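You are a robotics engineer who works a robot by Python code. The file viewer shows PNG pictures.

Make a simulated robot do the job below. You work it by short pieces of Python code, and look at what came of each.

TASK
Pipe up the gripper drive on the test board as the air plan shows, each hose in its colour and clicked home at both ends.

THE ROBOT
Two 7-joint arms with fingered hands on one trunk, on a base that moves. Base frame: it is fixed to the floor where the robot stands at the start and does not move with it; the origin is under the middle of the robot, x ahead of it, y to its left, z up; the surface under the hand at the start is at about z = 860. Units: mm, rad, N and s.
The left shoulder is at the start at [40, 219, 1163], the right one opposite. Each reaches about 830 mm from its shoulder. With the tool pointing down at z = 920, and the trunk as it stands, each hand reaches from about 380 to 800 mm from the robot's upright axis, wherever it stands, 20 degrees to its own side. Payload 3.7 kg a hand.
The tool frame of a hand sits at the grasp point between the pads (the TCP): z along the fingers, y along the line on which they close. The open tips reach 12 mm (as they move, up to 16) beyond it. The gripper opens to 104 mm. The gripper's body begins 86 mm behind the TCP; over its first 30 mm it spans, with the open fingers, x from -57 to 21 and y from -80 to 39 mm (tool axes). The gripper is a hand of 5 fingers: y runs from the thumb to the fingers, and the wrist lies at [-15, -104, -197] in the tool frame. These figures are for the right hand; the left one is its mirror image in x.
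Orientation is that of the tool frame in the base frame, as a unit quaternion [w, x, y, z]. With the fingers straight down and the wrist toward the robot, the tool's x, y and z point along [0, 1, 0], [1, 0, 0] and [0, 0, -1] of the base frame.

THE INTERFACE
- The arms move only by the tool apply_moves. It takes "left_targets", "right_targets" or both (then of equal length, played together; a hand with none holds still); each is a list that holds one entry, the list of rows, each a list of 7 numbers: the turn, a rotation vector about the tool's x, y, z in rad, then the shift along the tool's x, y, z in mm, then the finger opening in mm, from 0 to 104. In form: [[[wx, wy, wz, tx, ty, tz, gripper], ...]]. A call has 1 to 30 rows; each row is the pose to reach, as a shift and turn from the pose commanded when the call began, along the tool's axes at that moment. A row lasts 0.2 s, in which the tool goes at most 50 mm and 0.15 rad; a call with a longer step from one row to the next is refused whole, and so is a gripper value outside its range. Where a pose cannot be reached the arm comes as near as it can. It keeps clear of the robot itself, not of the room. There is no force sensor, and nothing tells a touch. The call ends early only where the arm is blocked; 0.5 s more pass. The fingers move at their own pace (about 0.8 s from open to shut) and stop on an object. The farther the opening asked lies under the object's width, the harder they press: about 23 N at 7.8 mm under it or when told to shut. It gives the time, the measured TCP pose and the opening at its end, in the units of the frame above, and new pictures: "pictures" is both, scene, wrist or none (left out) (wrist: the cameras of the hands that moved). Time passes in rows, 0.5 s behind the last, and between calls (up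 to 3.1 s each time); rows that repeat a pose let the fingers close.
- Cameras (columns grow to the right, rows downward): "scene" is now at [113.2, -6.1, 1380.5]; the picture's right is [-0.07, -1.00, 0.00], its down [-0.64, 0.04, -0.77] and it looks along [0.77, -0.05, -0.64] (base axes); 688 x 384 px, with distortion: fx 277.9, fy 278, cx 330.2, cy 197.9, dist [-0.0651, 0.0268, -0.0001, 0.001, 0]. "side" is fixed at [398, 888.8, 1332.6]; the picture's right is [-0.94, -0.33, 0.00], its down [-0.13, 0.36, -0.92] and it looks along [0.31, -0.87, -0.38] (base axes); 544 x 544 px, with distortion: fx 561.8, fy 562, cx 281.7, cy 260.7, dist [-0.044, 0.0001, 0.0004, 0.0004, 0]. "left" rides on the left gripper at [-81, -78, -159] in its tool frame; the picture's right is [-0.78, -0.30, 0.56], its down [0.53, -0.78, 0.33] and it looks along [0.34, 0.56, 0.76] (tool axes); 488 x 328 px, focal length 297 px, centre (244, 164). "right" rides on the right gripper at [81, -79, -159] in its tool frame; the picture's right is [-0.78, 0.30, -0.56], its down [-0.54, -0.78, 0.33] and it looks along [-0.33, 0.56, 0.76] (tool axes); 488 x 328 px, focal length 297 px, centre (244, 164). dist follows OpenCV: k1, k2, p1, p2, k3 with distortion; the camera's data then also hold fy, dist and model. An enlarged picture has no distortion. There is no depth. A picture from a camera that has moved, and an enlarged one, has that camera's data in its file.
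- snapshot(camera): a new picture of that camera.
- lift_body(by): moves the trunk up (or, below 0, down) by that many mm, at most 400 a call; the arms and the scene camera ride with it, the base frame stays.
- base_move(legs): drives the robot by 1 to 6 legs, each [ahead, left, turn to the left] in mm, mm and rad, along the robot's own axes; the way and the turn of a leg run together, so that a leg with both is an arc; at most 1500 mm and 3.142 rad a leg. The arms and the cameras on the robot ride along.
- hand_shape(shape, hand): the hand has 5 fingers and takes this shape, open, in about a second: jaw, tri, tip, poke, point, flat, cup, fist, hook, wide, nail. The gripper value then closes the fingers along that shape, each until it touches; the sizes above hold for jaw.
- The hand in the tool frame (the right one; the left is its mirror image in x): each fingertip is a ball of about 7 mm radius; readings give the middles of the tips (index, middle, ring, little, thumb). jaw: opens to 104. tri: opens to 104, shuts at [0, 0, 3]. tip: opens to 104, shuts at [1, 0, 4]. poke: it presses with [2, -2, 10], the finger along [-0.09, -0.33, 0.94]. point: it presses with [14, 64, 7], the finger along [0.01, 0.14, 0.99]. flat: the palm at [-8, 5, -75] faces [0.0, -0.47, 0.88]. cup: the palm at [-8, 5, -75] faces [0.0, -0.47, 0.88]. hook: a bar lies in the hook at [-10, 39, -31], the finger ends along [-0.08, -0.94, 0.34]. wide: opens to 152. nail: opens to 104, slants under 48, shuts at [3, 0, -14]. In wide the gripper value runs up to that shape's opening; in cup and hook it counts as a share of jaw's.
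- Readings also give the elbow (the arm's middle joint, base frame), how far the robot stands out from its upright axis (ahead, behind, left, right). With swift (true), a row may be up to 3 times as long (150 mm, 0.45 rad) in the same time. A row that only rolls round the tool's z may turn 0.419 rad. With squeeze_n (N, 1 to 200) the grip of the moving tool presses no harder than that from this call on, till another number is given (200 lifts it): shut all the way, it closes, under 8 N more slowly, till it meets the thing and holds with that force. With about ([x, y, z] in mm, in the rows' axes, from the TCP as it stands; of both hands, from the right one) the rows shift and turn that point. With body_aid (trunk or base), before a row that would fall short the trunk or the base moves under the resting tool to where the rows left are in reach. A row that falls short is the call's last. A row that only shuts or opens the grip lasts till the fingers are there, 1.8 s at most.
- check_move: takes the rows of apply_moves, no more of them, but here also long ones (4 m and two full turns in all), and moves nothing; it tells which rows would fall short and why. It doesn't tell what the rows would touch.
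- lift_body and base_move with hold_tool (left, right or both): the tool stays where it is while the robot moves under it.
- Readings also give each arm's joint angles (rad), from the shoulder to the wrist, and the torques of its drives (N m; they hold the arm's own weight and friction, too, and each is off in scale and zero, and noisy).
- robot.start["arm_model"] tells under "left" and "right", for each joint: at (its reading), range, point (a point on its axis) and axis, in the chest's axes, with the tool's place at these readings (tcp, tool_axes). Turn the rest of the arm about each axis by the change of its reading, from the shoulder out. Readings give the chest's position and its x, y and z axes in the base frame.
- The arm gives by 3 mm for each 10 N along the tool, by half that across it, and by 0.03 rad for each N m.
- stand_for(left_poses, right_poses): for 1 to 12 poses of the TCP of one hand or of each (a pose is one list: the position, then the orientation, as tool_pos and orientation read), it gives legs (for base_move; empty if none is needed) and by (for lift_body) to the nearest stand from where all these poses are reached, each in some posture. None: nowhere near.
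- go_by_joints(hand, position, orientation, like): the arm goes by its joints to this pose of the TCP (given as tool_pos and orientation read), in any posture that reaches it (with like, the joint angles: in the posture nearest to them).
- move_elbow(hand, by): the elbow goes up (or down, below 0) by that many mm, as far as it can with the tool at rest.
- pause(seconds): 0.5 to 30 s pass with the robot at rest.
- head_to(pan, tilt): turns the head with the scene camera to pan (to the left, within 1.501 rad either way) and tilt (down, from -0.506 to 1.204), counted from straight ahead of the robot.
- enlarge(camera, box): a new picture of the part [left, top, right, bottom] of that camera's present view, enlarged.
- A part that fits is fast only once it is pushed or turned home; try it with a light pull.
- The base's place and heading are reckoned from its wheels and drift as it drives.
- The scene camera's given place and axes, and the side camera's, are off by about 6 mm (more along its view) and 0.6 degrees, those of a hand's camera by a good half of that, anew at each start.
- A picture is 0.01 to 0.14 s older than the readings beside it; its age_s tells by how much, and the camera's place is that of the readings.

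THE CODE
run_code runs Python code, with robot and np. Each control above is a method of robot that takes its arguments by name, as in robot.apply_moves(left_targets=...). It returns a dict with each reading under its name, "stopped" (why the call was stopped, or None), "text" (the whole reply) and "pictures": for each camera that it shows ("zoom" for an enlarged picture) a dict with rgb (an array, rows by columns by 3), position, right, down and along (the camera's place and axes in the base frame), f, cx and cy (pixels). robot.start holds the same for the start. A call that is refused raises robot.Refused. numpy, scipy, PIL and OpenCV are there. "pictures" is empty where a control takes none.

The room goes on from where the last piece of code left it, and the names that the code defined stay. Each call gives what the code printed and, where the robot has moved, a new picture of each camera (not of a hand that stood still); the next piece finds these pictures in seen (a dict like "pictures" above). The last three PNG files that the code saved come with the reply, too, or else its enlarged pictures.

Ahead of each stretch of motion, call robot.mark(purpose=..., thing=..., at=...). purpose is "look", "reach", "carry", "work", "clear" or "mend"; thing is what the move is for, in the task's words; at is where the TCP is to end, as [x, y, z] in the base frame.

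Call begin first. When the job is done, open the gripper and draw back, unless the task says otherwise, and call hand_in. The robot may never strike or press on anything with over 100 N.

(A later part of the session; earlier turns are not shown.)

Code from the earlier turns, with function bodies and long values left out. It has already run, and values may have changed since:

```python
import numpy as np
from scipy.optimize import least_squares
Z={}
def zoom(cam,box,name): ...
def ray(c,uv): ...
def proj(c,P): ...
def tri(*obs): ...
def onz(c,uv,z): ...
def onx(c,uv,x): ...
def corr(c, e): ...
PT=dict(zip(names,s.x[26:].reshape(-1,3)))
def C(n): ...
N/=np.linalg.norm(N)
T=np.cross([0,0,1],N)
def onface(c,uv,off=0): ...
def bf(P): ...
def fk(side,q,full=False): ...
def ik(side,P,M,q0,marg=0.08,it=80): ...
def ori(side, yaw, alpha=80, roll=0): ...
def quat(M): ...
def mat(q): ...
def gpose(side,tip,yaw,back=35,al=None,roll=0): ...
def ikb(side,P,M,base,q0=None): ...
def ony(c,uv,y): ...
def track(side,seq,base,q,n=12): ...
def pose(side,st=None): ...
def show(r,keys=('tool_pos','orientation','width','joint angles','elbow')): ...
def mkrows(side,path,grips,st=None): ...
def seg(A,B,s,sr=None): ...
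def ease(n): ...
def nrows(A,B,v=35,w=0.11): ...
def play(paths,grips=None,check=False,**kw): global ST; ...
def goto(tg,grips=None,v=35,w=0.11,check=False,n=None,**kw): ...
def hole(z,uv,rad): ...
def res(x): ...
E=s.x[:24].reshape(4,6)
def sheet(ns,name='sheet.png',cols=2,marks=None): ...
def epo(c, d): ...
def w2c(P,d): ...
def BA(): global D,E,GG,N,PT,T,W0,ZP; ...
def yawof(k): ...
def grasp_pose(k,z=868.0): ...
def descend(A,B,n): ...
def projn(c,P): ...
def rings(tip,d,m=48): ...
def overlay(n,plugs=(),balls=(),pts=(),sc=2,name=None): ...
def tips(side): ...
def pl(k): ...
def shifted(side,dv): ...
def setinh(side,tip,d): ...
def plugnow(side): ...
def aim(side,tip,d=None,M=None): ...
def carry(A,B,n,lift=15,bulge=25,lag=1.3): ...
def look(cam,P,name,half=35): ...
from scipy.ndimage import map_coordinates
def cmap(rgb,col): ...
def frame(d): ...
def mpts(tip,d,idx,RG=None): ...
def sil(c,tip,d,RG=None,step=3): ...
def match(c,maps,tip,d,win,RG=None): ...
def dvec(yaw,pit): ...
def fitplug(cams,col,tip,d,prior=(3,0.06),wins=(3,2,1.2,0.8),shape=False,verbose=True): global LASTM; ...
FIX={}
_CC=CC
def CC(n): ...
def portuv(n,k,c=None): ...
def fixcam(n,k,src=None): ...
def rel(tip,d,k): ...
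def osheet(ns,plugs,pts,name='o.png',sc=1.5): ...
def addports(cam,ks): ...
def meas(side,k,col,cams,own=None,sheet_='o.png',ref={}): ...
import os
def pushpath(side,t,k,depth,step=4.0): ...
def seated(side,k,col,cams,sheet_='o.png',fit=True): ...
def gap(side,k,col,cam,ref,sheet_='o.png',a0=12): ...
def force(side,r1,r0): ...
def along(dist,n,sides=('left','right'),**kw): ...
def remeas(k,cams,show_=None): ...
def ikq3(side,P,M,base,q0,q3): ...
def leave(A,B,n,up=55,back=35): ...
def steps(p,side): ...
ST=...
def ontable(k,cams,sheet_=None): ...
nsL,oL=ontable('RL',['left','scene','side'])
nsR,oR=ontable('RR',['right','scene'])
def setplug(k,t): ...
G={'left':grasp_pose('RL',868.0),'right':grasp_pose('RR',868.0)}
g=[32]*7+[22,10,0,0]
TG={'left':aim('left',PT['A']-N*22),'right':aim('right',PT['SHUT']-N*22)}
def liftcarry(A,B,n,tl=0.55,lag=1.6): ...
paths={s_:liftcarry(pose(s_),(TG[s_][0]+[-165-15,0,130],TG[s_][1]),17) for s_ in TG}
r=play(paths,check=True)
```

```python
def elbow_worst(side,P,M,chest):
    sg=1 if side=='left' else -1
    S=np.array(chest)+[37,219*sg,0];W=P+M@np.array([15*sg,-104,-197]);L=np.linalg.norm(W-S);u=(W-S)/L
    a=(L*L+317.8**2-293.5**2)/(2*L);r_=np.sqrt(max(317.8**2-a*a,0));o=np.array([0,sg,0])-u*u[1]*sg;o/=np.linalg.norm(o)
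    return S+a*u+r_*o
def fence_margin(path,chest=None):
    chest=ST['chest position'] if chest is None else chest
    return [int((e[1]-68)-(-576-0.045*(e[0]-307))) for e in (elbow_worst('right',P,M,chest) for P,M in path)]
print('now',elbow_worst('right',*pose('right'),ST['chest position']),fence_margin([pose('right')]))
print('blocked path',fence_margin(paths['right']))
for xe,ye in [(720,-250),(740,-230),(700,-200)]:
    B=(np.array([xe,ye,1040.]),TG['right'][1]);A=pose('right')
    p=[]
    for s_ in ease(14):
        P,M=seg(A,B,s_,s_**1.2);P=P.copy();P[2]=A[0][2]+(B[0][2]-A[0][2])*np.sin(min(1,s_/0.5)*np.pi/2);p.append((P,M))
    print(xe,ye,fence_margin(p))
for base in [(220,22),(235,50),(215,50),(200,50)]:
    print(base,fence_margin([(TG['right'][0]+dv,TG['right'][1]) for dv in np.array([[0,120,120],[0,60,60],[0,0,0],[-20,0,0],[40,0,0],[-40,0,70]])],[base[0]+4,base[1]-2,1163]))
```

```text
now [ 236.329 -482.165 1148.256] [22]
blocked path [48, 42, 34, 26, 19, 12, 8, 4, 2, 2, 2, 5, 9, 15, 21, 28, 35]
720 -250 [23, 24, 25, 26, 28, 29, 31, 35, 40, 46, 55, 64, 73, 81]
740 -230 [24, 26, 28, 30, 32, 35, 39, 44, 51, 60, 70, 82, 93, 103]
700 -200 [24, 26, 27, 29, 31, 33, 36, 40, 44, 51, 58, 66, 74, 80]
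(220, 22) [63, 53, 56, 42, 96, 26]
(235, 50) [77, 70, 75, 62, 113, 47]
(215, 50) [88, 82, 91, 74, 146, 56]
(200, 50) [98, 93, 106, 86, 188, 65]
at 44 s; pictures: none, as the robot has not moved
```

```python
def lc2(A,B,n):
    p=[]
    for s_ in ease(n):
        P,M=seg(A,B,s_,s_**1.35);P=P.copy();P[2]=A[0][2]+(B[0][2]-A[0][2])*np.sin(min(1,s_/0.45)*np.pi/2)
        P[1]=A[0][1]+(B[0][1]-A[0][1])*s_**0.85;p.append((P,M))
    return p
paths={'right':lc2(pose('right'),(np.array([675,-200,1060.]),TG['right'][1]),14),'left':lc2(pose('left'),(np.array([688,95,1060.]),TG['left'][1]),14)}
print([steps(paths[s_],s_) for s_ in G],fence_margin(paths['right']))
r=play(paths,check=True)
if 'every row is in reach' in r['text'] and min(fence_margin(paths['right']))>=23:
    robot.mark(purpose='carry',thing='red hose to valve A and drive SHUT',at=[float(x) for x in TG['left'][0]])
    play(paths)
```

```text
[(np.float64(21.602951106497898), np.float64(0.13421168945657921)), (np.float64(24.22514749566187), np.float64(0.12981631582451109))] [26, 29, 32, 35, 37, 38, 39, 40, 42, 45, 50, 55, 61, 66]
every row is in reach
left fingertips at the last pose, as now bent (base frame): [[687.0, 84.0, 1058.0], [654.0, 100.0, 1110.0], [663.0, 102.0, 1126.0], [668.0, 102.0, 1138.0], [689.0, 109.0, 1059.0]]
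right fingertips at the last pose, as now bent (base frame): [[675.0, -187.0, 1056.0], [641.0, -200.0, 1109.0], [649.0, -202.0, 1126.0], [654.0, -203.0, 1137.0], [673.0, -213.0, 1057.0]]
stopped: None clock 47.9 base [55.8, 24.5, -0.002] chest [58.7, 21.6, 1164.4] out [647.0, 341.0, 459.0, 531.0]
  left [686.0, 96.8, 1059.5] [0.012, 0.936, -0.02, 0.353] 14.2 [1.714, 0.635, -1.614, 1.48, 1.749, -0.688, -1.049] [360.4, 414.4, 1202.1] tips [-1.4, 10.9, 2.7] [-1.6, -13.2, 2.8]
  right [675.2, -199.0, 1059.3] [0.35, 0.022, 0.936, -0.009] 13.5 [1.7, 0.946, -1.583, 1.534, 1.89, -0.768, -1.281] [295.8, -440.4, 1188.9] tips [1.0, 11.2, 4.7] [1.6, -12.0, 2.1]
at 48 s; pictures: scene, right, left, side
```

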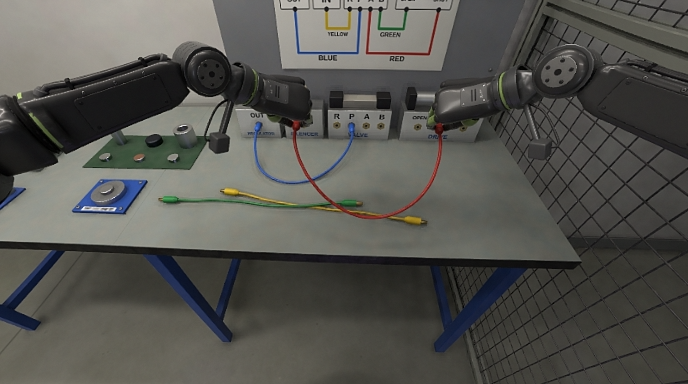

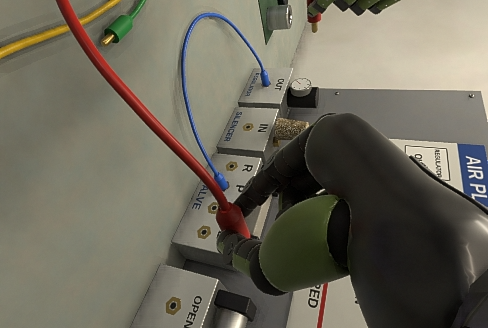

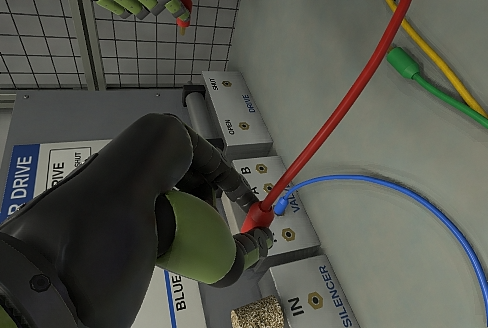

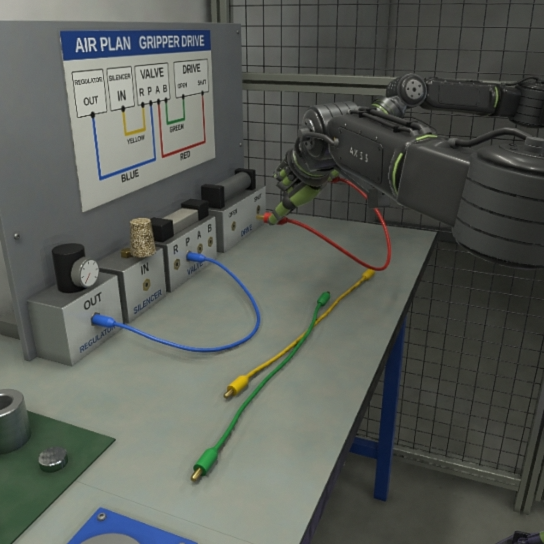

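```python
print('red apex',tri((corr(seen['side'],E[0]),(378,269)),(corr(seen['scene'],E[1]),(375,217))))
ST=robot.base_move(legs=[[172,20,0]]);show(ST)
CUR=3
addports('left',['OPEN','SHUT','B','IN']);addports('right',['IN','R','B','OPEN']);addports('scene',['IN','R','A','B','SHUT'])
BA()
```

```text
red apex (array([548.163, -64.957, 922.844]), [1.0, 1.0])
stopped: None clock 50.6 base [229.0, 42.9, -0.001] chest [231.5, 42.0, 1165.4] out [647.0, 341.0, 459.0, 531.0]
  left [859.1, 118.0, 1059.8] [0.011, 0.936, -0.019, 0.353] 14.1 [1.714, 0.635, -1.616, 1.48, 1.747, -0.688, -1.045] [531.0, 432.4, 1202.6] tips [-1.4, 10.9, 2.7] [0.4, -14.2, 2.3]
  right [847.2, -179.0, 1058.9] [0.349, 0.021, 0.937, -0.009] 13.9 [1.702, 0.946, -1.583, 1.536, 1.888, -0.77, -1.278] [469.5, -422.8, 1193.9] tips [0.8, 11.3, 4.0] [0.4, -13.8, 2.1]
left OPEN [ 0.674 -2.949] 1.11 True
left SHUT [ 0.876 -2.921] 1.03 True
left B [ 0.711 -3.198] 1.07 True
left IN [ 0.879 -2.297] 1.11 True
right IN [ 0.309 -0.596] 1.1 True
right R [ 0.123 -0.46 ] 1.09 True
right B [-0.251 -0.032] 1.1 True
right OPEN [-0.676  0.512] 1.12 True
scene IN [0.329 0.733] 1.05 True
scene R [0.237 0.813] 1.04 True
scene A [0.252 0.857] 1.0 True
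scene B [0.359 1.039] 1.01 True
scene SHUT [-0.138  1.348] 1.01 True
E [[-3.821  2.233 -2.451  0.002  0.001  0.001]
 [-2.49   0.27  12.632  0.004 -0.008  0.004]
 [-1.537  0.834 -6.506  0.005 -0.004 -0.001]
 [-0.556 -1.885  0.868  0.005 -0.001 -0.007]] 
D [[ 0.     0.     0.   ]
 [ 0.464  1.052 -0.001]
 [-0.467 -0.    -0.001]
 [ 0.71   1.778 -0.002]] z 867.4679974357456 909.4718814723528 rms 0.41401269589141454 yaw -2.4276447619060146
OUT [937.598 250.619 909.398]
IN [931.718 110.388 909.46 ]
R [927.368   7.877 909.467]
P [925.421 -37.136 909.467]
A [923.506 -82.165 909.493]
B [ 921.514 -127.154  909.516]
OPEN [ 916.841 -239.776  909.478]
SHUT [ 910.902 -380.124  909.497]
at 52 s; pictures: scene, right, left, side, 255_zoom.png, 257_zoom.png, 259_zoom.png
```

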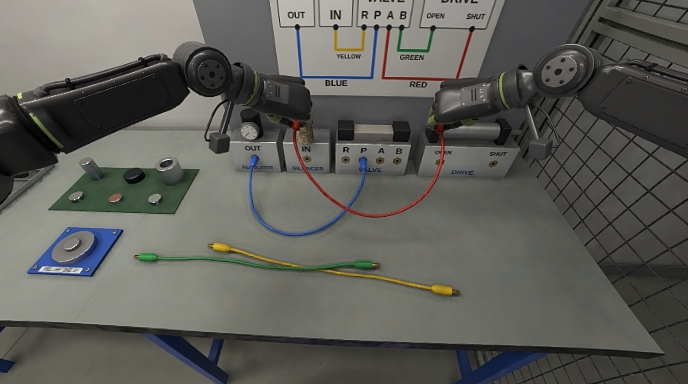

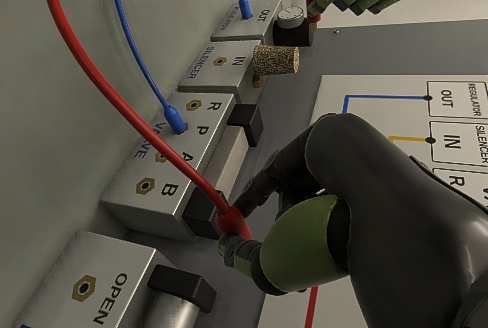

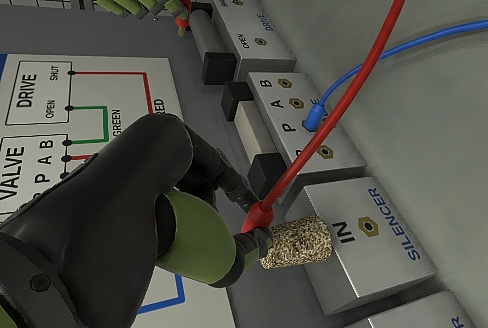

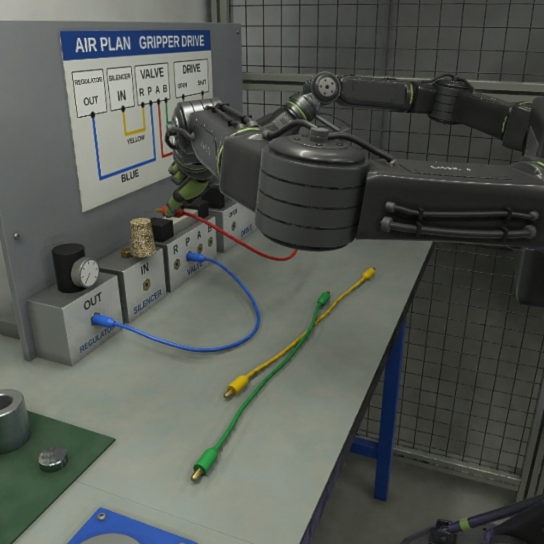

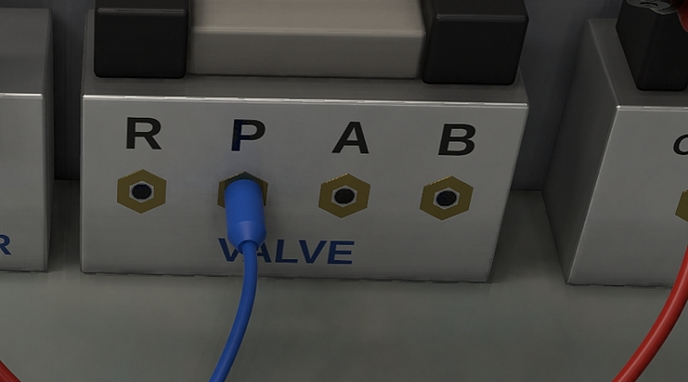

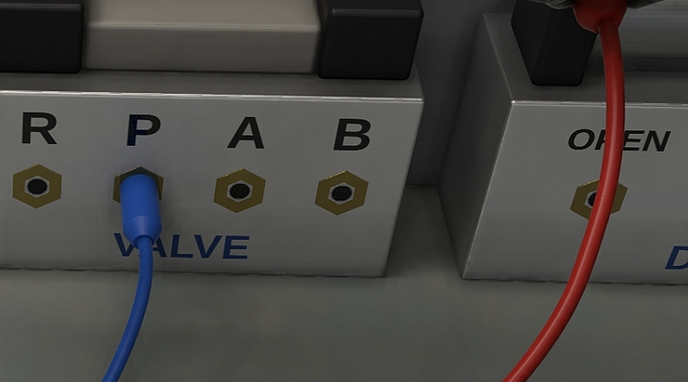

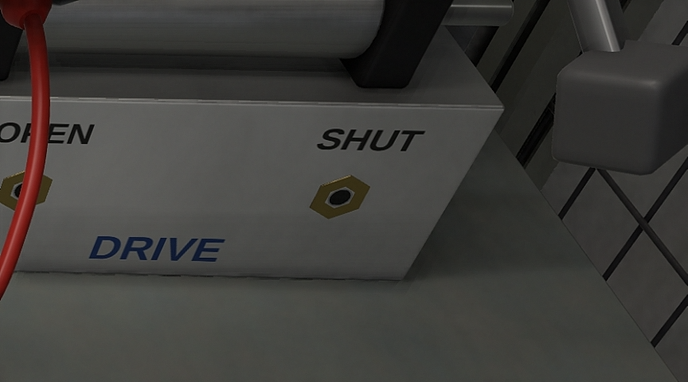

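```python
def inhand(side,col,cams,sheet_='o.png'):
    tip,d=plugnow(side);ns=[]
    for cam in cams:
        n={'scene':'h'}.get(cam,cam[0])+'i'+side[0]
        if look(cam,tip-d*24,n,38) is None: continue
        ns.append(n);os.remove(n+'.png')
    t=fitplug({n:CC(n) for n in ns},col,tip,d,prior=(2,0.03),wins=(4,3,2,1.2));P,M=pose(side)
    print(side,'in hand',M.T@(t[0]-P),M.T@t[1]);osheet(ns,[t],[],sheet_,sc=1);return t
il=inhand('left','R',['left','right','side'],'o1.png');ir=inhand('right','R',['right','left'],'o2.png')
```

```text
fit tip [ 892.434  118.91  1055.316] yaw,pitch [-2.364 -0.7  ] sd [0.134 0.192 0.061] [0.269 0.148] {'lil': 75, 'ril': 61, 'sil': 84} med res 0.8127727863966057
left in hand [22.026 -2.385 25.323] [ 0.743 -0.002  0.67 ]
fit tip [ 883.58  -179.738 1055.058] yaw,pitch [-1.34   2.537] sd [0.1   0.236 0.087] [0.438 0.182] {'rir': 89, 'lir': 116} med res 1.0354902345033679
right in hand [-24.999   0.931  26.702] [-0.784  0.022  0.62 ]
at 52 s; pictures: o1.png, o2.png
```

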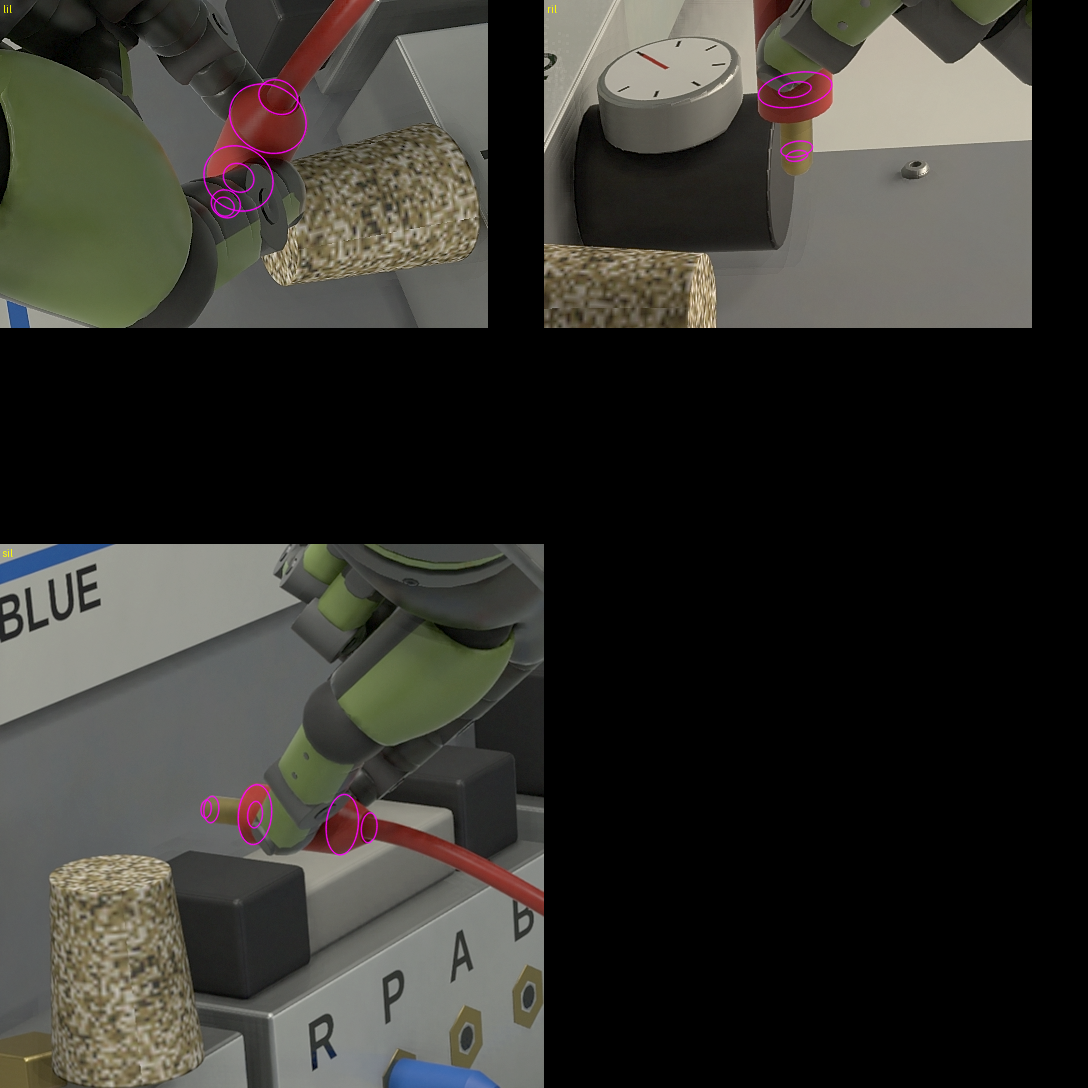

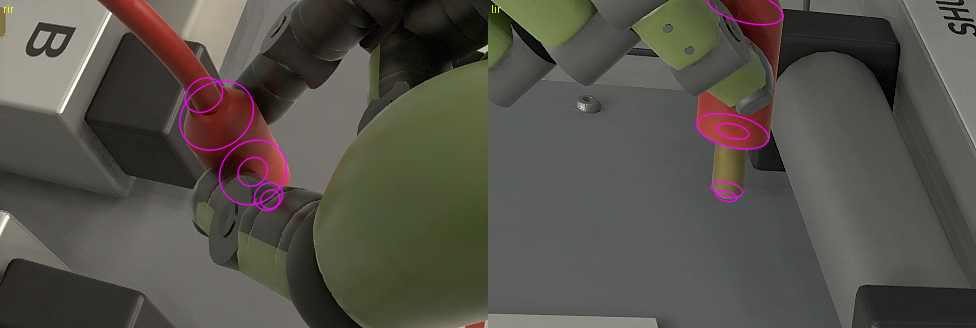

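```python
INH={'left':(np.array([23.5,-2.0,27.0]),np.array([0.743,0.0,0.67])),'right':(np.array([-25.0,0.5,27.0]),np.array([-0.775,0.02,0.632]))}
TG={'left':aim('left',PT['A']-N*14),'right':aim('right',PT['SHUT']-N*14)}
def settle(A,B,n,back=16):
    p=[]
    for s_ in ease(n):
        h=np.sin(min(1,s_/0.75)*np.pi/2);P,M=seg(A,B,h);P=P.copy();P[2]=A[0][2]+(B[0][2]-A[0][2])*s_**1.5
        P-=N*back*np.sin(np.pi*s_**1.5);p.append((P,M))
    return p
paths={s_:settle(pose(s_),TG[s_],12) for s_ in TG};print([steps(paths[s_],s_) for s_ in G],fence_margin(paths['right']))
r=play(paths,check=True)
if 'every row is in reach' in r['text'] and min(fence_margin(paths['right']))>=35:
    play(paths)
    tl=meas('left','A','R',['right','left','side'],sheet_='o1.png',ref={'left':'R','side':'R'});tr=meas('right','SHUT','R',['left','right','scene'],sheet_='o2.png',ref={'right':'OPEN','scene':'OPEN'})
```

```text
[(np.float64(36.164239354316145), np.float64(0.002379210089440339)), (np.float64(35.93144250465152), np.float64(0.005080696768832104))] [89, 82, 74, 69, 65, 63, 63, 65, 68, 73, 78, 83]
every row is in reach
left fingertips at the last pose, as now bent (base frame): [[874.0, -95.0, 912.0], [840.0, -79.0, 964.0], [849.0, -78.0, 980.0], [854.0, -78.0, 992.0], [875.0, -70.0, 913.0]]
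right fingertips at the last pose, as now bent (base frame): [[862.0, -367.0, 912.0], [828.0, -378.0, 965.0], [837.0, -380.0, 982.0], [843.0, -382.0, 993.0], [861.0, -392.0, 913.0]]
stopped: None clock 55.2 base [229.0, 42.8, -0.001] chest [231.7, 40.8, 1165.1] out [662.0, 341.0, 286.0, 579.0]
  left [873.9, -84.2, 915.5] [0.008, 0.934, -0.019, 0.358] 14.1 [1.501, 0.049, -1.791, 1.049, 1.388, -0.415, -0.698] [585.4, 259.2, 1138.0] tips [-1.4, 10.9, 2.7] [0.4, -14.2, 2.3]
  right [860.0, -378.8, 913.3] [0.338, 0.028, 0.941, -0.013] 13.9 [1.309, 1.005, -1.419, 0.946, 2.332, -0.941, -2.155] [447.6, -434.5, 1120.4] tips [0.8, 11.3, 4.0] [-0.1, -14.4, 3.4]
  vs A along -13.95 left -2.10 up 1.63 | yaw 0.07 pitch -0.10
rml A port shift mm [ 1.438 -0.906] area 0.69
lmlp out of view [287.149 388.718]
Traceback (most recent call last):
  File "code30", line 11, in meas
    look(cam,PT[ref[cam]],n+'p',20);fixcam(n,ref[cam],n+'p');os.remove(n+'p.png')
                                    ~~~~~~^^^^^^^^^^^^^^^^^^
  File "code28", line 15, in fixcam
    src=src or n;c=_CC(src);u,ar,dm=portuv(src,k,c)
                   ~~~^^^^^
  File "code23", line 3, in CC
    c=C(n)
  File "code7", line 34, in C
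    def C(n): return corr(Z[n],E[camof[n[0]]])
                          ~^^^
KeyError: 'lmlp'
at 55 s; pictures: scene, right, left, side, lml.png
```

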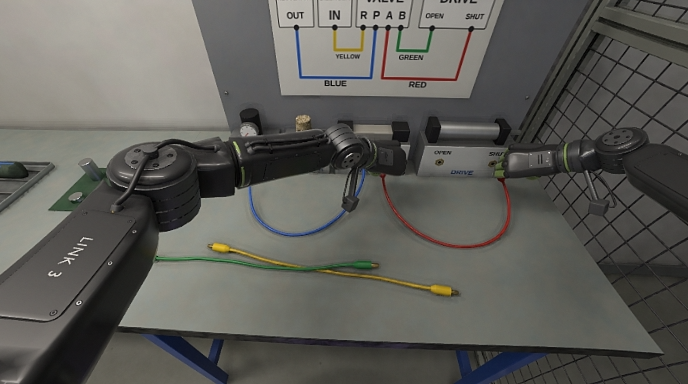

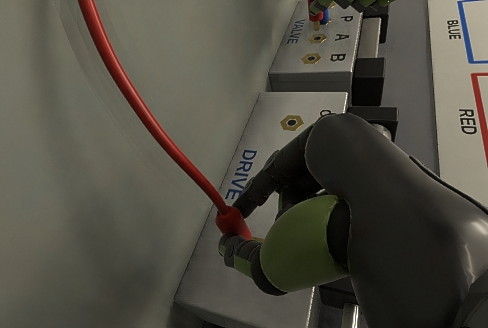

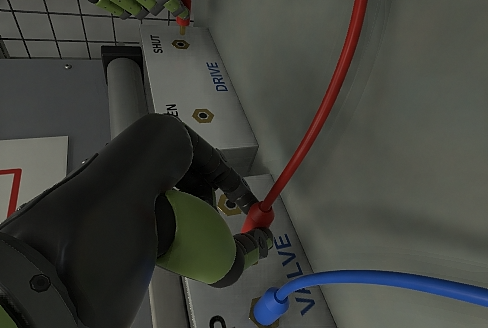

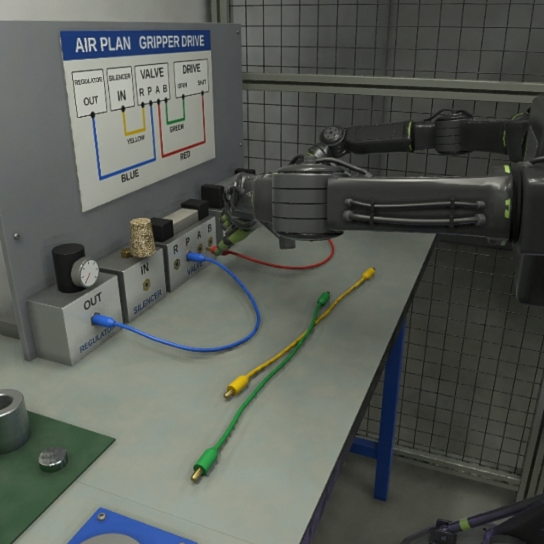

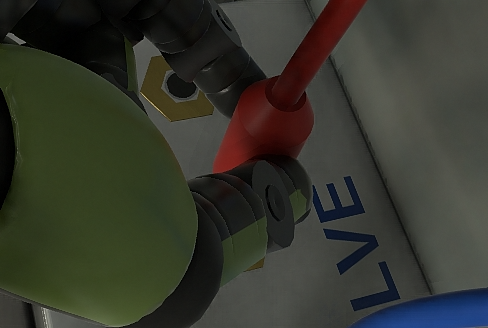

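```python
HEX=[12.3,0.0]
def hexpts(k,hx):
    t=np.radians(90+60*np.arange(7));V=PT[k]+N*hx[1]+hx[0]*(np.outer(np.cos(t),T)+np.outer(np.sin(t),[0,0,1]))
    w=np.linspace(.12,.88,14);return np.vstack([V[i]+np.outer(w,V[i+1]-V[i]) for i in range(6)]),np.repeat(np.diff(V,axis=0),14,axis=0)
def hexmatch(c,mp,k,hx,win):
    P,tg=hexpts(k,hx);uv=projn(c,P);e=projn(c,P+tg*.01)-uv;Nn=np.c_[e[:,1],-e[:,0]];Nn/=np.linalg.norm(Nn,axis=1)[:,None]
    Nn*=np.sign(((uv-projn(c,PT[k]+N*hx[1]))*Nn).sum(1))[:,None]
    s=np.arange(-win-3,win+3.01,0.5);Q=uv[:,None]+s[None,:,None]*Nn[:,None];pr=map_coordinates(mp,[Q[...,1],Q[...,0]],order=1,cval=np.nan);o=[]
    for i,p in enumerate(pr):
        if np.isnan(p).any():continue
        g=p[:-10]-p[10:];j=np.argmax(g)
        if g[j]<0.35:continue
        mid=(p[j]+p[j+10])/2;sg=p[j:j+11];kk=np.nonzero((sg[:-1]>=mid)&(sg[1:]<mid))[0][0]
        o.append(np.r_[i,Nn[i],uv[i]+(s[j+kk]+0.5*(sg[kk]-mid)/(sg[kk]-sg[kk+1]))*Nn[i]])
    return np.array(o).reshape(-1,5)
def hexfix(n,ks,src=None,learn=False):
    src=src or n;c0=CC(src) if learn else _CC(src);mp=cmap(c0['rgb'],'pin');dist=(PT[ks[0]]-c0['position'])@c0['along'];ppm=c0['f']/dist
    x=np.array(HEX) if learn else np.zeros(2)
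    cam=lambda x: c0 if learn else corr(c0,np.r_[0,0,0,x/dist,0]);hx=lambda x: x if learn else HEX
    for w in (3.5,2,1,0.6):
        ms={k:hexmatch(cam(x),mp,k,hx(x),max(2,round(w*ppm))) for k in ks}
        f=lambda x:np.concatenate([x*0.01]+[((projn(cam(x),hexpts(k,hx(x))[0][m[:,0].astype(int)])-m[:,3:5])*m[:,1:3]).sum(1) for k,m in ms.items() if len(m)])
        s=least_squares(f,x,loss='cauchy');x=s.x
    print(n,ks,'shift',x,{k:len(m) for k,m in ms.items()},'res',np.median(np.abs(s.fun)).round(2))
    if not learn:FIX[n]=(Z[n],np.r_[x/dist,0])
    return x
# learn the hexagon on pictures with a free port
for cam,k in [('right','B'),('right','OPEN'),('left','OPEN'),('side','IN'),('side','R'),('scene','OPEN')]:
    n={'scene':'h'}.get(cam,cam[0])+'t';look(cam,PT[k],n,20);os.remove(n+'.png');fixcam(n,k);hexfix(n,[k],learn=True)
```

```text
rt B port shift mm [ 0.222 -0.61 ] area 1.06
rt ['B'] shift [12.696  0.163] {'B': 84} res 0.22
rt OPEN port shift mm [ 0.229 -0.719] area 1.1
rt ['OPEN'] shift [12.618  0.126] {'OPEN': 84} res 0.23
lt OPEN port shift mm [1.004 0.762] area 1.09
lt ['OPEN'] shift [12.554  0.229] {'OPEN': 84} res 0.34
st IN port shift mm [0.052 0.181] area 1.02
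st ['IN'] shift [12.351  0.28 ] {'IN': 84} res 0.11
st R port shift mm [0.041 0.117] area 1.04
st ['R'] shift [12.254  0.295] {'R': 84} res 0.11
ht OPEN port shift mm [-1.175  0.312] area 1.03
ht ['OPEN'] shift [12.412  0.175] {'OPEN': 84} res 0.08
at 55 s; pictures: 286_zoom.png, 288_zoom.png, 290_zoom.png
```

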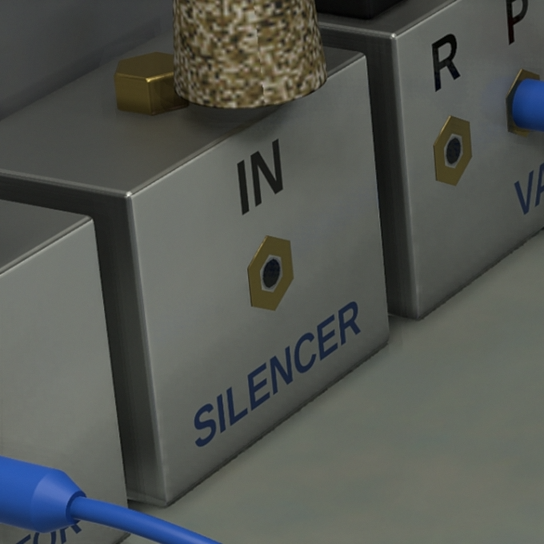

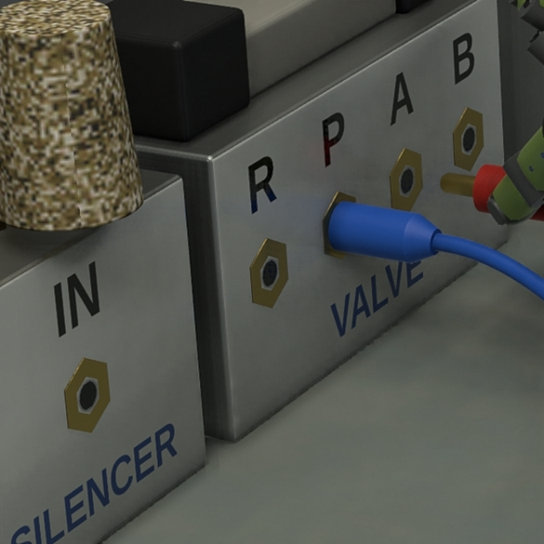

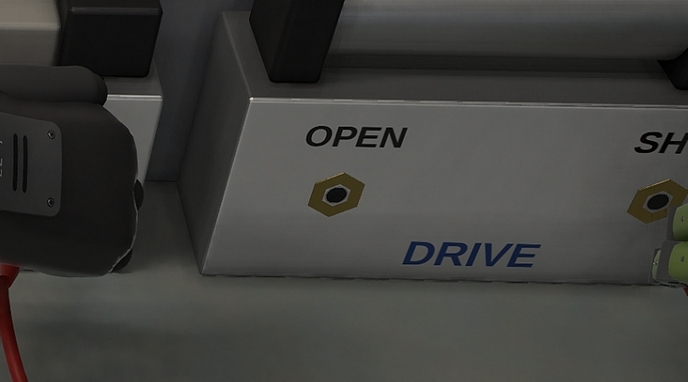

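```python
HEX=[12.5,0.2]
def meas(side,k,col,refs,sheet_='o.png',prior=(2,0.025)):
    tip,d=plugnow(side);rel(tip,d,k);ns=[]
    for cam,ref in refs.items():
        n={'scene':'h'}.get(cam,cam[0])+'m'+side[0]
        if look(cam,tip-d*14,n,42) is None: continue
        os.remove(n+'.png');look(cam,PT[ref],n+'p',20);os.remove(n+'p.png');hexfix(n,[ref],n+'p');ns.append(n)
    t=fitplug({n:CC(n) for n in ns},col,tip,d,prior=prior,wins=(4,3,2,1.2,0.8));rel(*t,k)
    if len(ns)>2:
        for drop in ns:
            print('   without',drop,end='');rel(*fitplug({n:CC(n) for n in ns if n!=drop},col,*t,prior=prior,verbose=False),k)
    osheet(ns,[t],[PT[k]],sheet_,sc=1.3);return t
tl=meas('left','A','R',{'right':'A','side':'A','left':'B'},'o1.png');tr=meas('right','SHUT','R',{'left':'SHUT','right':'OPEN','scene':'SHUT'},'o2.png')
```

```text
vs A along -13.95 left -2.10 up 1.63 | yaw 0.07 pitch -0.10
rml ['A'] shift [-0.609 -0.03 ] {'A': 84} res 0.43
sml ['A'] shift [ 0.071 -0.022] {'A': 84} res 0.19
lml ['B'] shift [ 1.012 -1.265] {'B': 49} res 0.24
fit tip [910.437 -84.398 910.06 ] yaw,pitch [-2.101  0.052] sd [0.085 0.165 0.065] [0.289 0.142] {'rml': 86, 'sml': 68, 'lml': 68} med res 0.5008573393600925
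  vs A along -12.96 left -2.78 up 0.57 | yaw 0.33 pitch 0.05
   without rml  vs A along -13.38 left -2.38 up 0.68 | yaw 0.53 pitch -0.05
   without sml  vs A along -12.83 left -2.49 up 0.55 | yaw 0.76 pitch 0.14
   without lml  vs A along -12.97 left -2.83 up 0.58 | yaw 0.75 pitch -0.06
  vs SHUT along -14.44 left -1.06 up -1.12 | yaw 0.05 pitch 0.32
lmr ['SHUT'] shift [ 0.119 -0.615] {'SHUT': 84} res 0.4
rmr ['OPEN'] shift [-0.764 -0.219] {'OPEN': 84} res 0.52
hmr ['SHUT'] shift [0.39  1.081] {'SHUT': 80} res 0.07
fit tip [ 898.057 -381.683  907.448] yaw,pitch [-2.623  0.789] sd [0.089 0.207 0.08 ] [0.347 0.168] {'lmr': 104, 'rmr': 73, 'hmr': 19} med res 0.5775742060652153
  vs SHUT along -12.77 left -2.10 up -2.05 | yaw -0.20 pitch 0.79
   without lmr  vs SHUT along -13.34 left -2.47 up -1.72 | yaw -0.23 pitch 0.62
   without rmr  vs SHUT along -12.09 left -3.67 up -2.29 | yaw -0.76 pitch 1.04
   without hmr  vs SHUT along -12.73 left -2.25 up -2.03 | yaw -0.59 pitch 0.89
at 55 s; pictures: o1.png, o2.png
```

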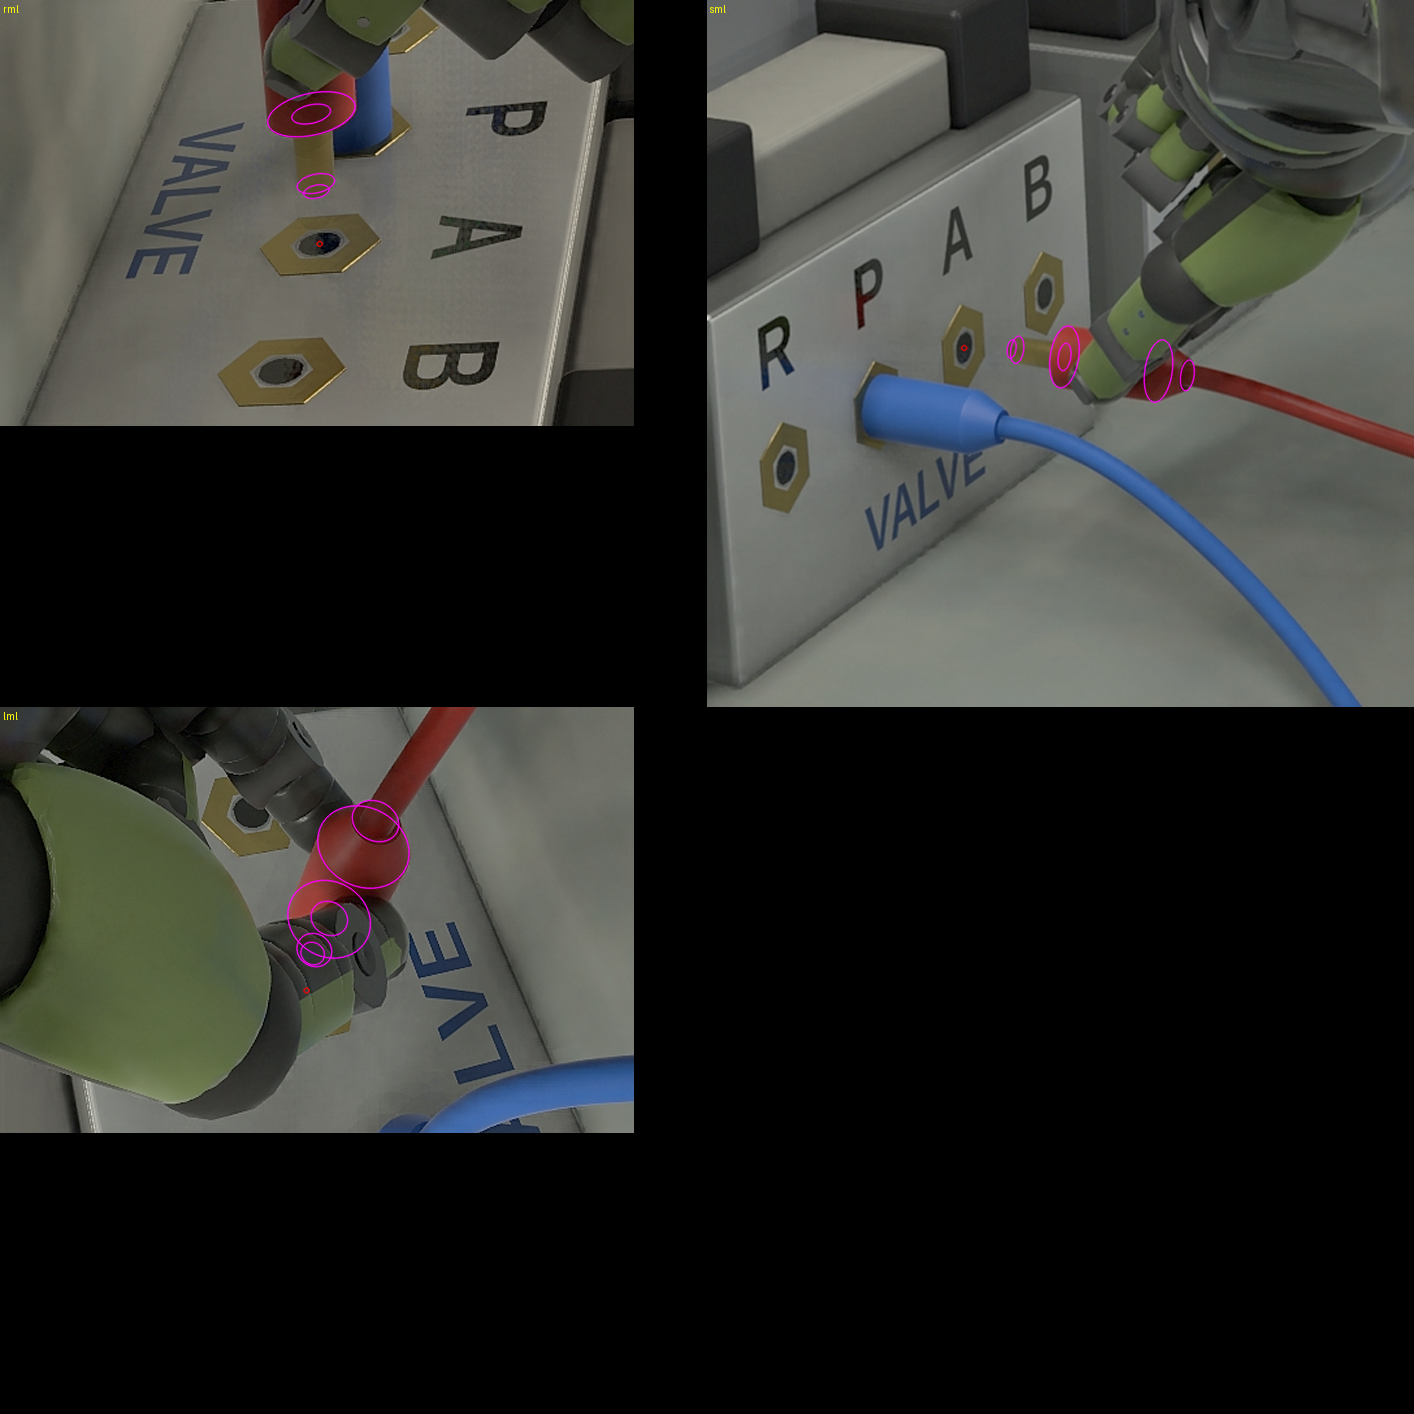

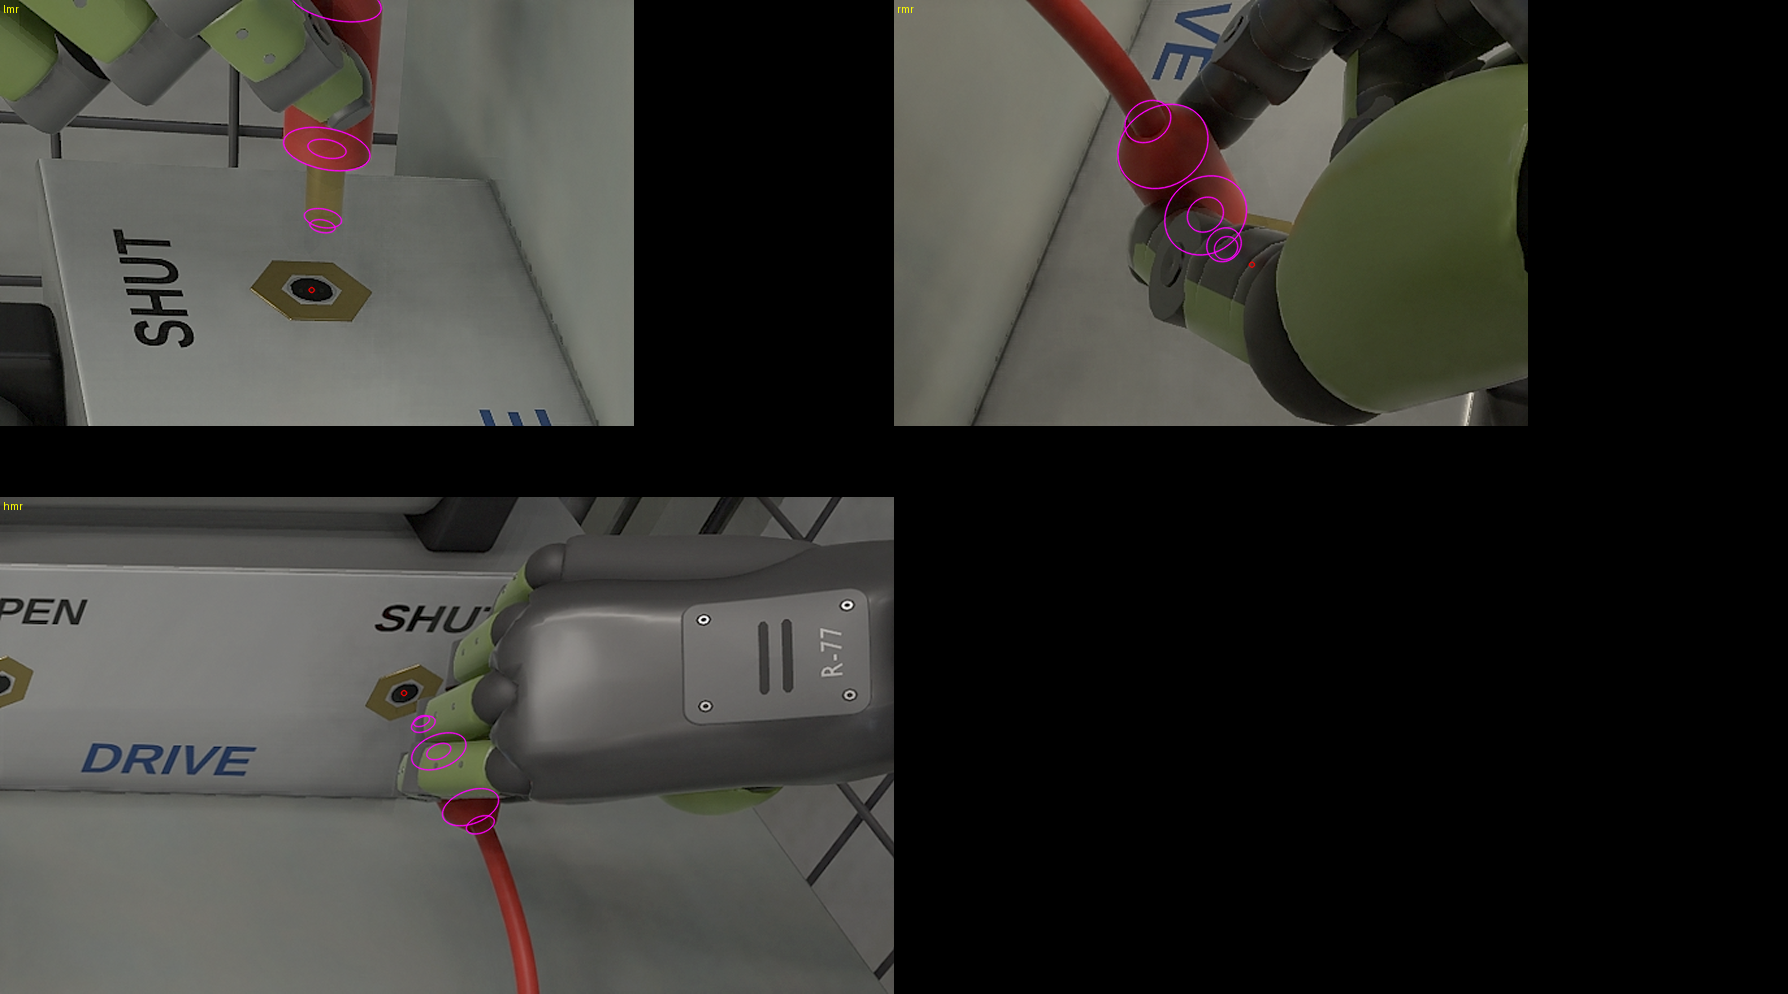

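```python
def pushpath(side,t,k,depth,n=7):
    tip,d=t;P,M=pose(side);q=tip-PT[k];a0=q@N;lat=q-a0*N
    al=np.r_[a0+(-5-a0)*np.array([.35,.7,1]),np.linspace(-5,depth,n-2)[1:]]
    return [(P-lat*min(1,(i+1)/2)+N*(a-a0),M) for i,a in enumerate(al)]
setinh('left',*tl);setinh('right',*tr);R0=ST
robot.mark(purpose='work',thing='red hose: push both plugs home in A and SHUT',at=[float(x) for x in pose('left')[0]+N*29])
play({'left':pushpath('left',tl,'A',10),'right':pushpath('right',tr,'SHUT',10)})
def gap(side,k,col,cam):
    n=cam[0]+'g'+side[0]
    look(cam,PT[k]-N*12,n,32);os.remove(n+'.png');hexfix(n,[k])
    c=CC(n);mp=cmap(c['rgb'],col);best=[];a,b=frame(N);t=np.linspace(0,2*np.pi,120)
    for dep in np.arange(-3,19,0.1):
        R_=PT[k]+N*(dep-16)+8.2*(np.outer(np.cos(t),a)+np.outer(np.sin(t),b));v=(R_-c['position']);nn=(R_-(PT[k]+N*(dep-16)))/8.2
        cs=(nn*v).sum(1)/np.linalg.norm(v,axis=1);sel=cs<-0.6*np.abs(cs).max()
        f=lambda Q: map_coordinates(mp,projn(c,Q[sel])[:,::-1].T,order=1).mean()
        best.append((f(R_-N*0.6)-f(R_+N*0.6),dep))
    s_,dep=max(best);print(side,k,'depth %.1f gap %.1f score %.2f'%(dep,16-dep,s_));return n,dep
def status(col,**ks):
    ns=[]
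    for s_,k in ks.items():
        print(s_,'force',force(s_,ST,R0),end='');rel(*plugnow(s_),k);ns.append(gap(s_,k,col,'right' if s_=='left' else 'left')[0])
    osheet(ns,[],[],'o1.png')
status('R',left='A',right='SHUT')
```

```text
stopped: None clock 57.1 base [228.8, 42.8, -0.001] chest [227.8, 39.8, 1166.2] out [681.0, 342.0, 271.0, 578.0]
  left [894.8, -84.1, 916.6] [0.009, 0.934, -0.021, 0.356] 13.8 [1.454, 0.0, -1.71, 0.892, 1.552, -0.452, -0.958] [581.7, 241.5, 1127.6] tips [-1.4, 10.9, 2.7] [-2.0, -13.9, 2.6]
  right [879.6, -377.8, 917.1] [0.337, 0.027, 0.941, -0.013] 14.3 [1.33, 0.899, -1.4, 0.771, 2.325, -1.012, -2.192] [474.3, -413.2, 1119.9] tips [0.8, 11.3, 4.0] [1.0, -13.0, 1.9]
left force [ 6.748 -1.468 -2.032]  vs A along 7.90 left -1.97 up 1.53 | yaw 0.07 pitch -0.16
rgl ['A'] shift [-0.387 -0.367] {'A': 84} res 0.44
left A depth 6.5 gap 9.5 score 1.00
right force [ 4.922 -0.248  0.714]  vs SHUT along 6.76 left -0.21 up 1.68 | yaw -0.09 pitch 0.68
lgr ['SHUT'] shift [ 0.917 -1.13 ] {'SHUT': 84} res 0.66
right SHUT depth 6.4 gap 9.6 score 0.94
at 57 s; pictures: scene, right, left, side, o1.png
```

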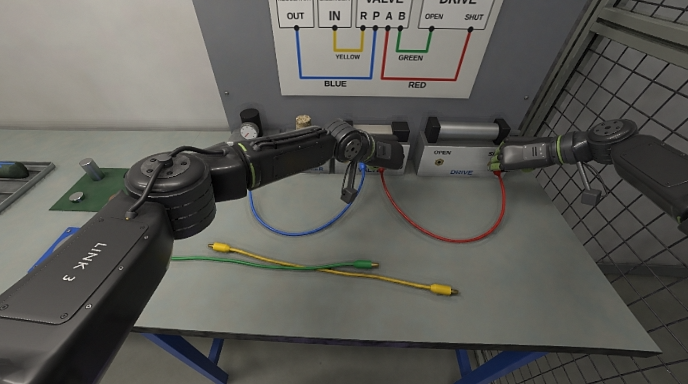

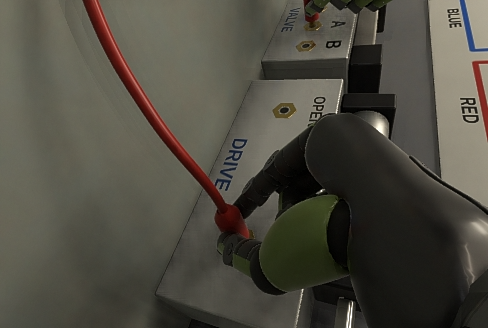

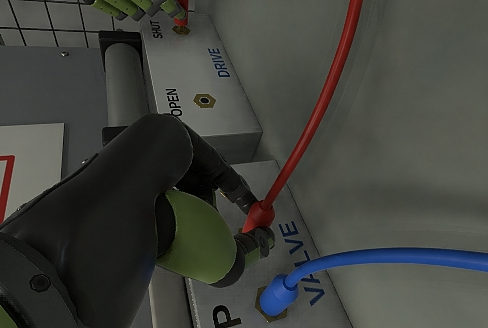

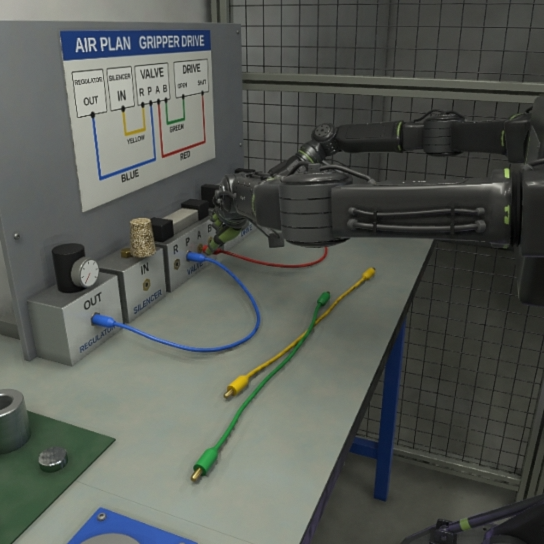

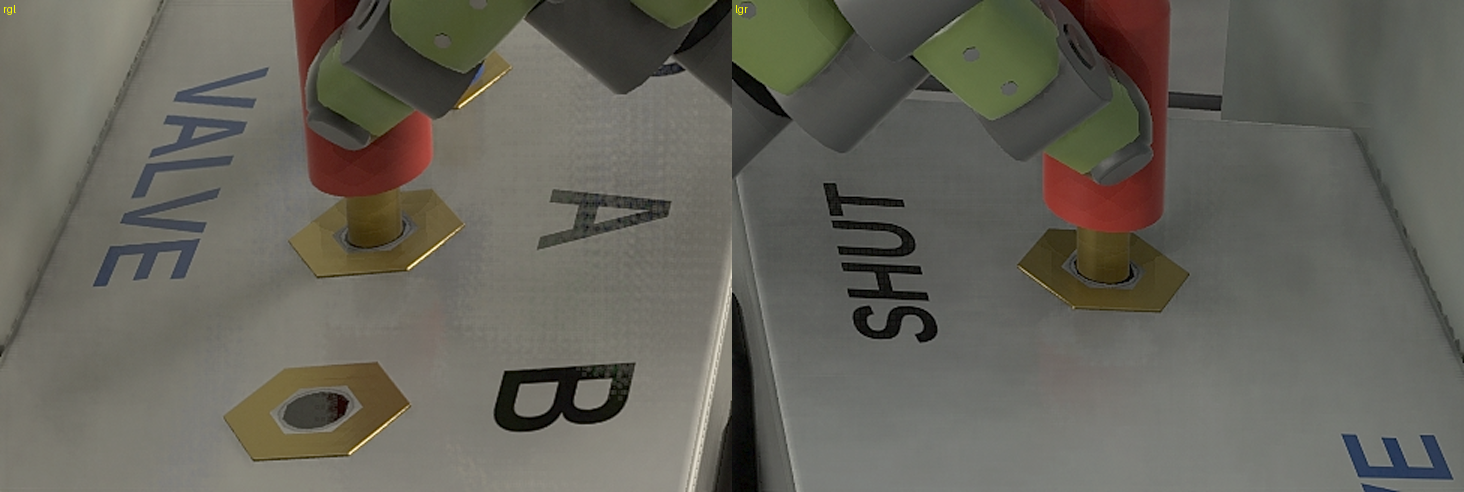

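```python
play({'left':[shifted('left',(N*21+T*1-[0,0,0.7])*(i+1)/6) for i in range(6)],'right':[shifted('right',(N*21-[0,0,1.0])*(i+1)/6) for i in range(6)]})
status('R',left='A',right='SHUT')
```

```text
stopped: None clock 58.7 base [228.6, 42.9, -0.001] chest [223.2, 42.7, 1166.2] out [695.0, 345.0, 275.0, 580.0]
  left [906.8, -84.9, 915.5] [0.009, 0.935, -0.021, 0.355] 15.6 [1.408, -0.072, -1.607, 0.709, 1.665, -0.511, -1.194] [578.1, 221.0, 1115.7] tips [0.2, 9.2, 2.2] [-3.6, -14.4, 2.1]
  right [893.9, -376.7, 918.0] [0.334, 0.027, 0.942, -0.01] 13.9 [1.344, 0.778, -1.375, 0.548, 2.327, -1.098, -2.262] [498.5, -386.7, 1114.9] tips [1.1, 10.0, 2.2] [3.9, -13.0, 2.5]
left force [15.63  -4.489 -2.342]  vs A along 19.91 left -2.26 up 0.34 | yaw 0.07 pitch -0.31
rgl ['A'] shift [-0.034  0.212] {'A': 63} res 0.5
left A depth 16.8 gap -0.8 score 0.87
right force [14.9   -0.558  3.114]  vs SHUT along 20.97 left 1.61 up 2.33 | yaw 0.02 pitch 0.31
lgr ['SHUT'] shift [0.293 0.762] {'SHUT': 63} res 0.48
right SHUT depth 17.2 gap -1.2 score 0.95
at 59 s; pictures: scene, right, left, side, o1.png
```

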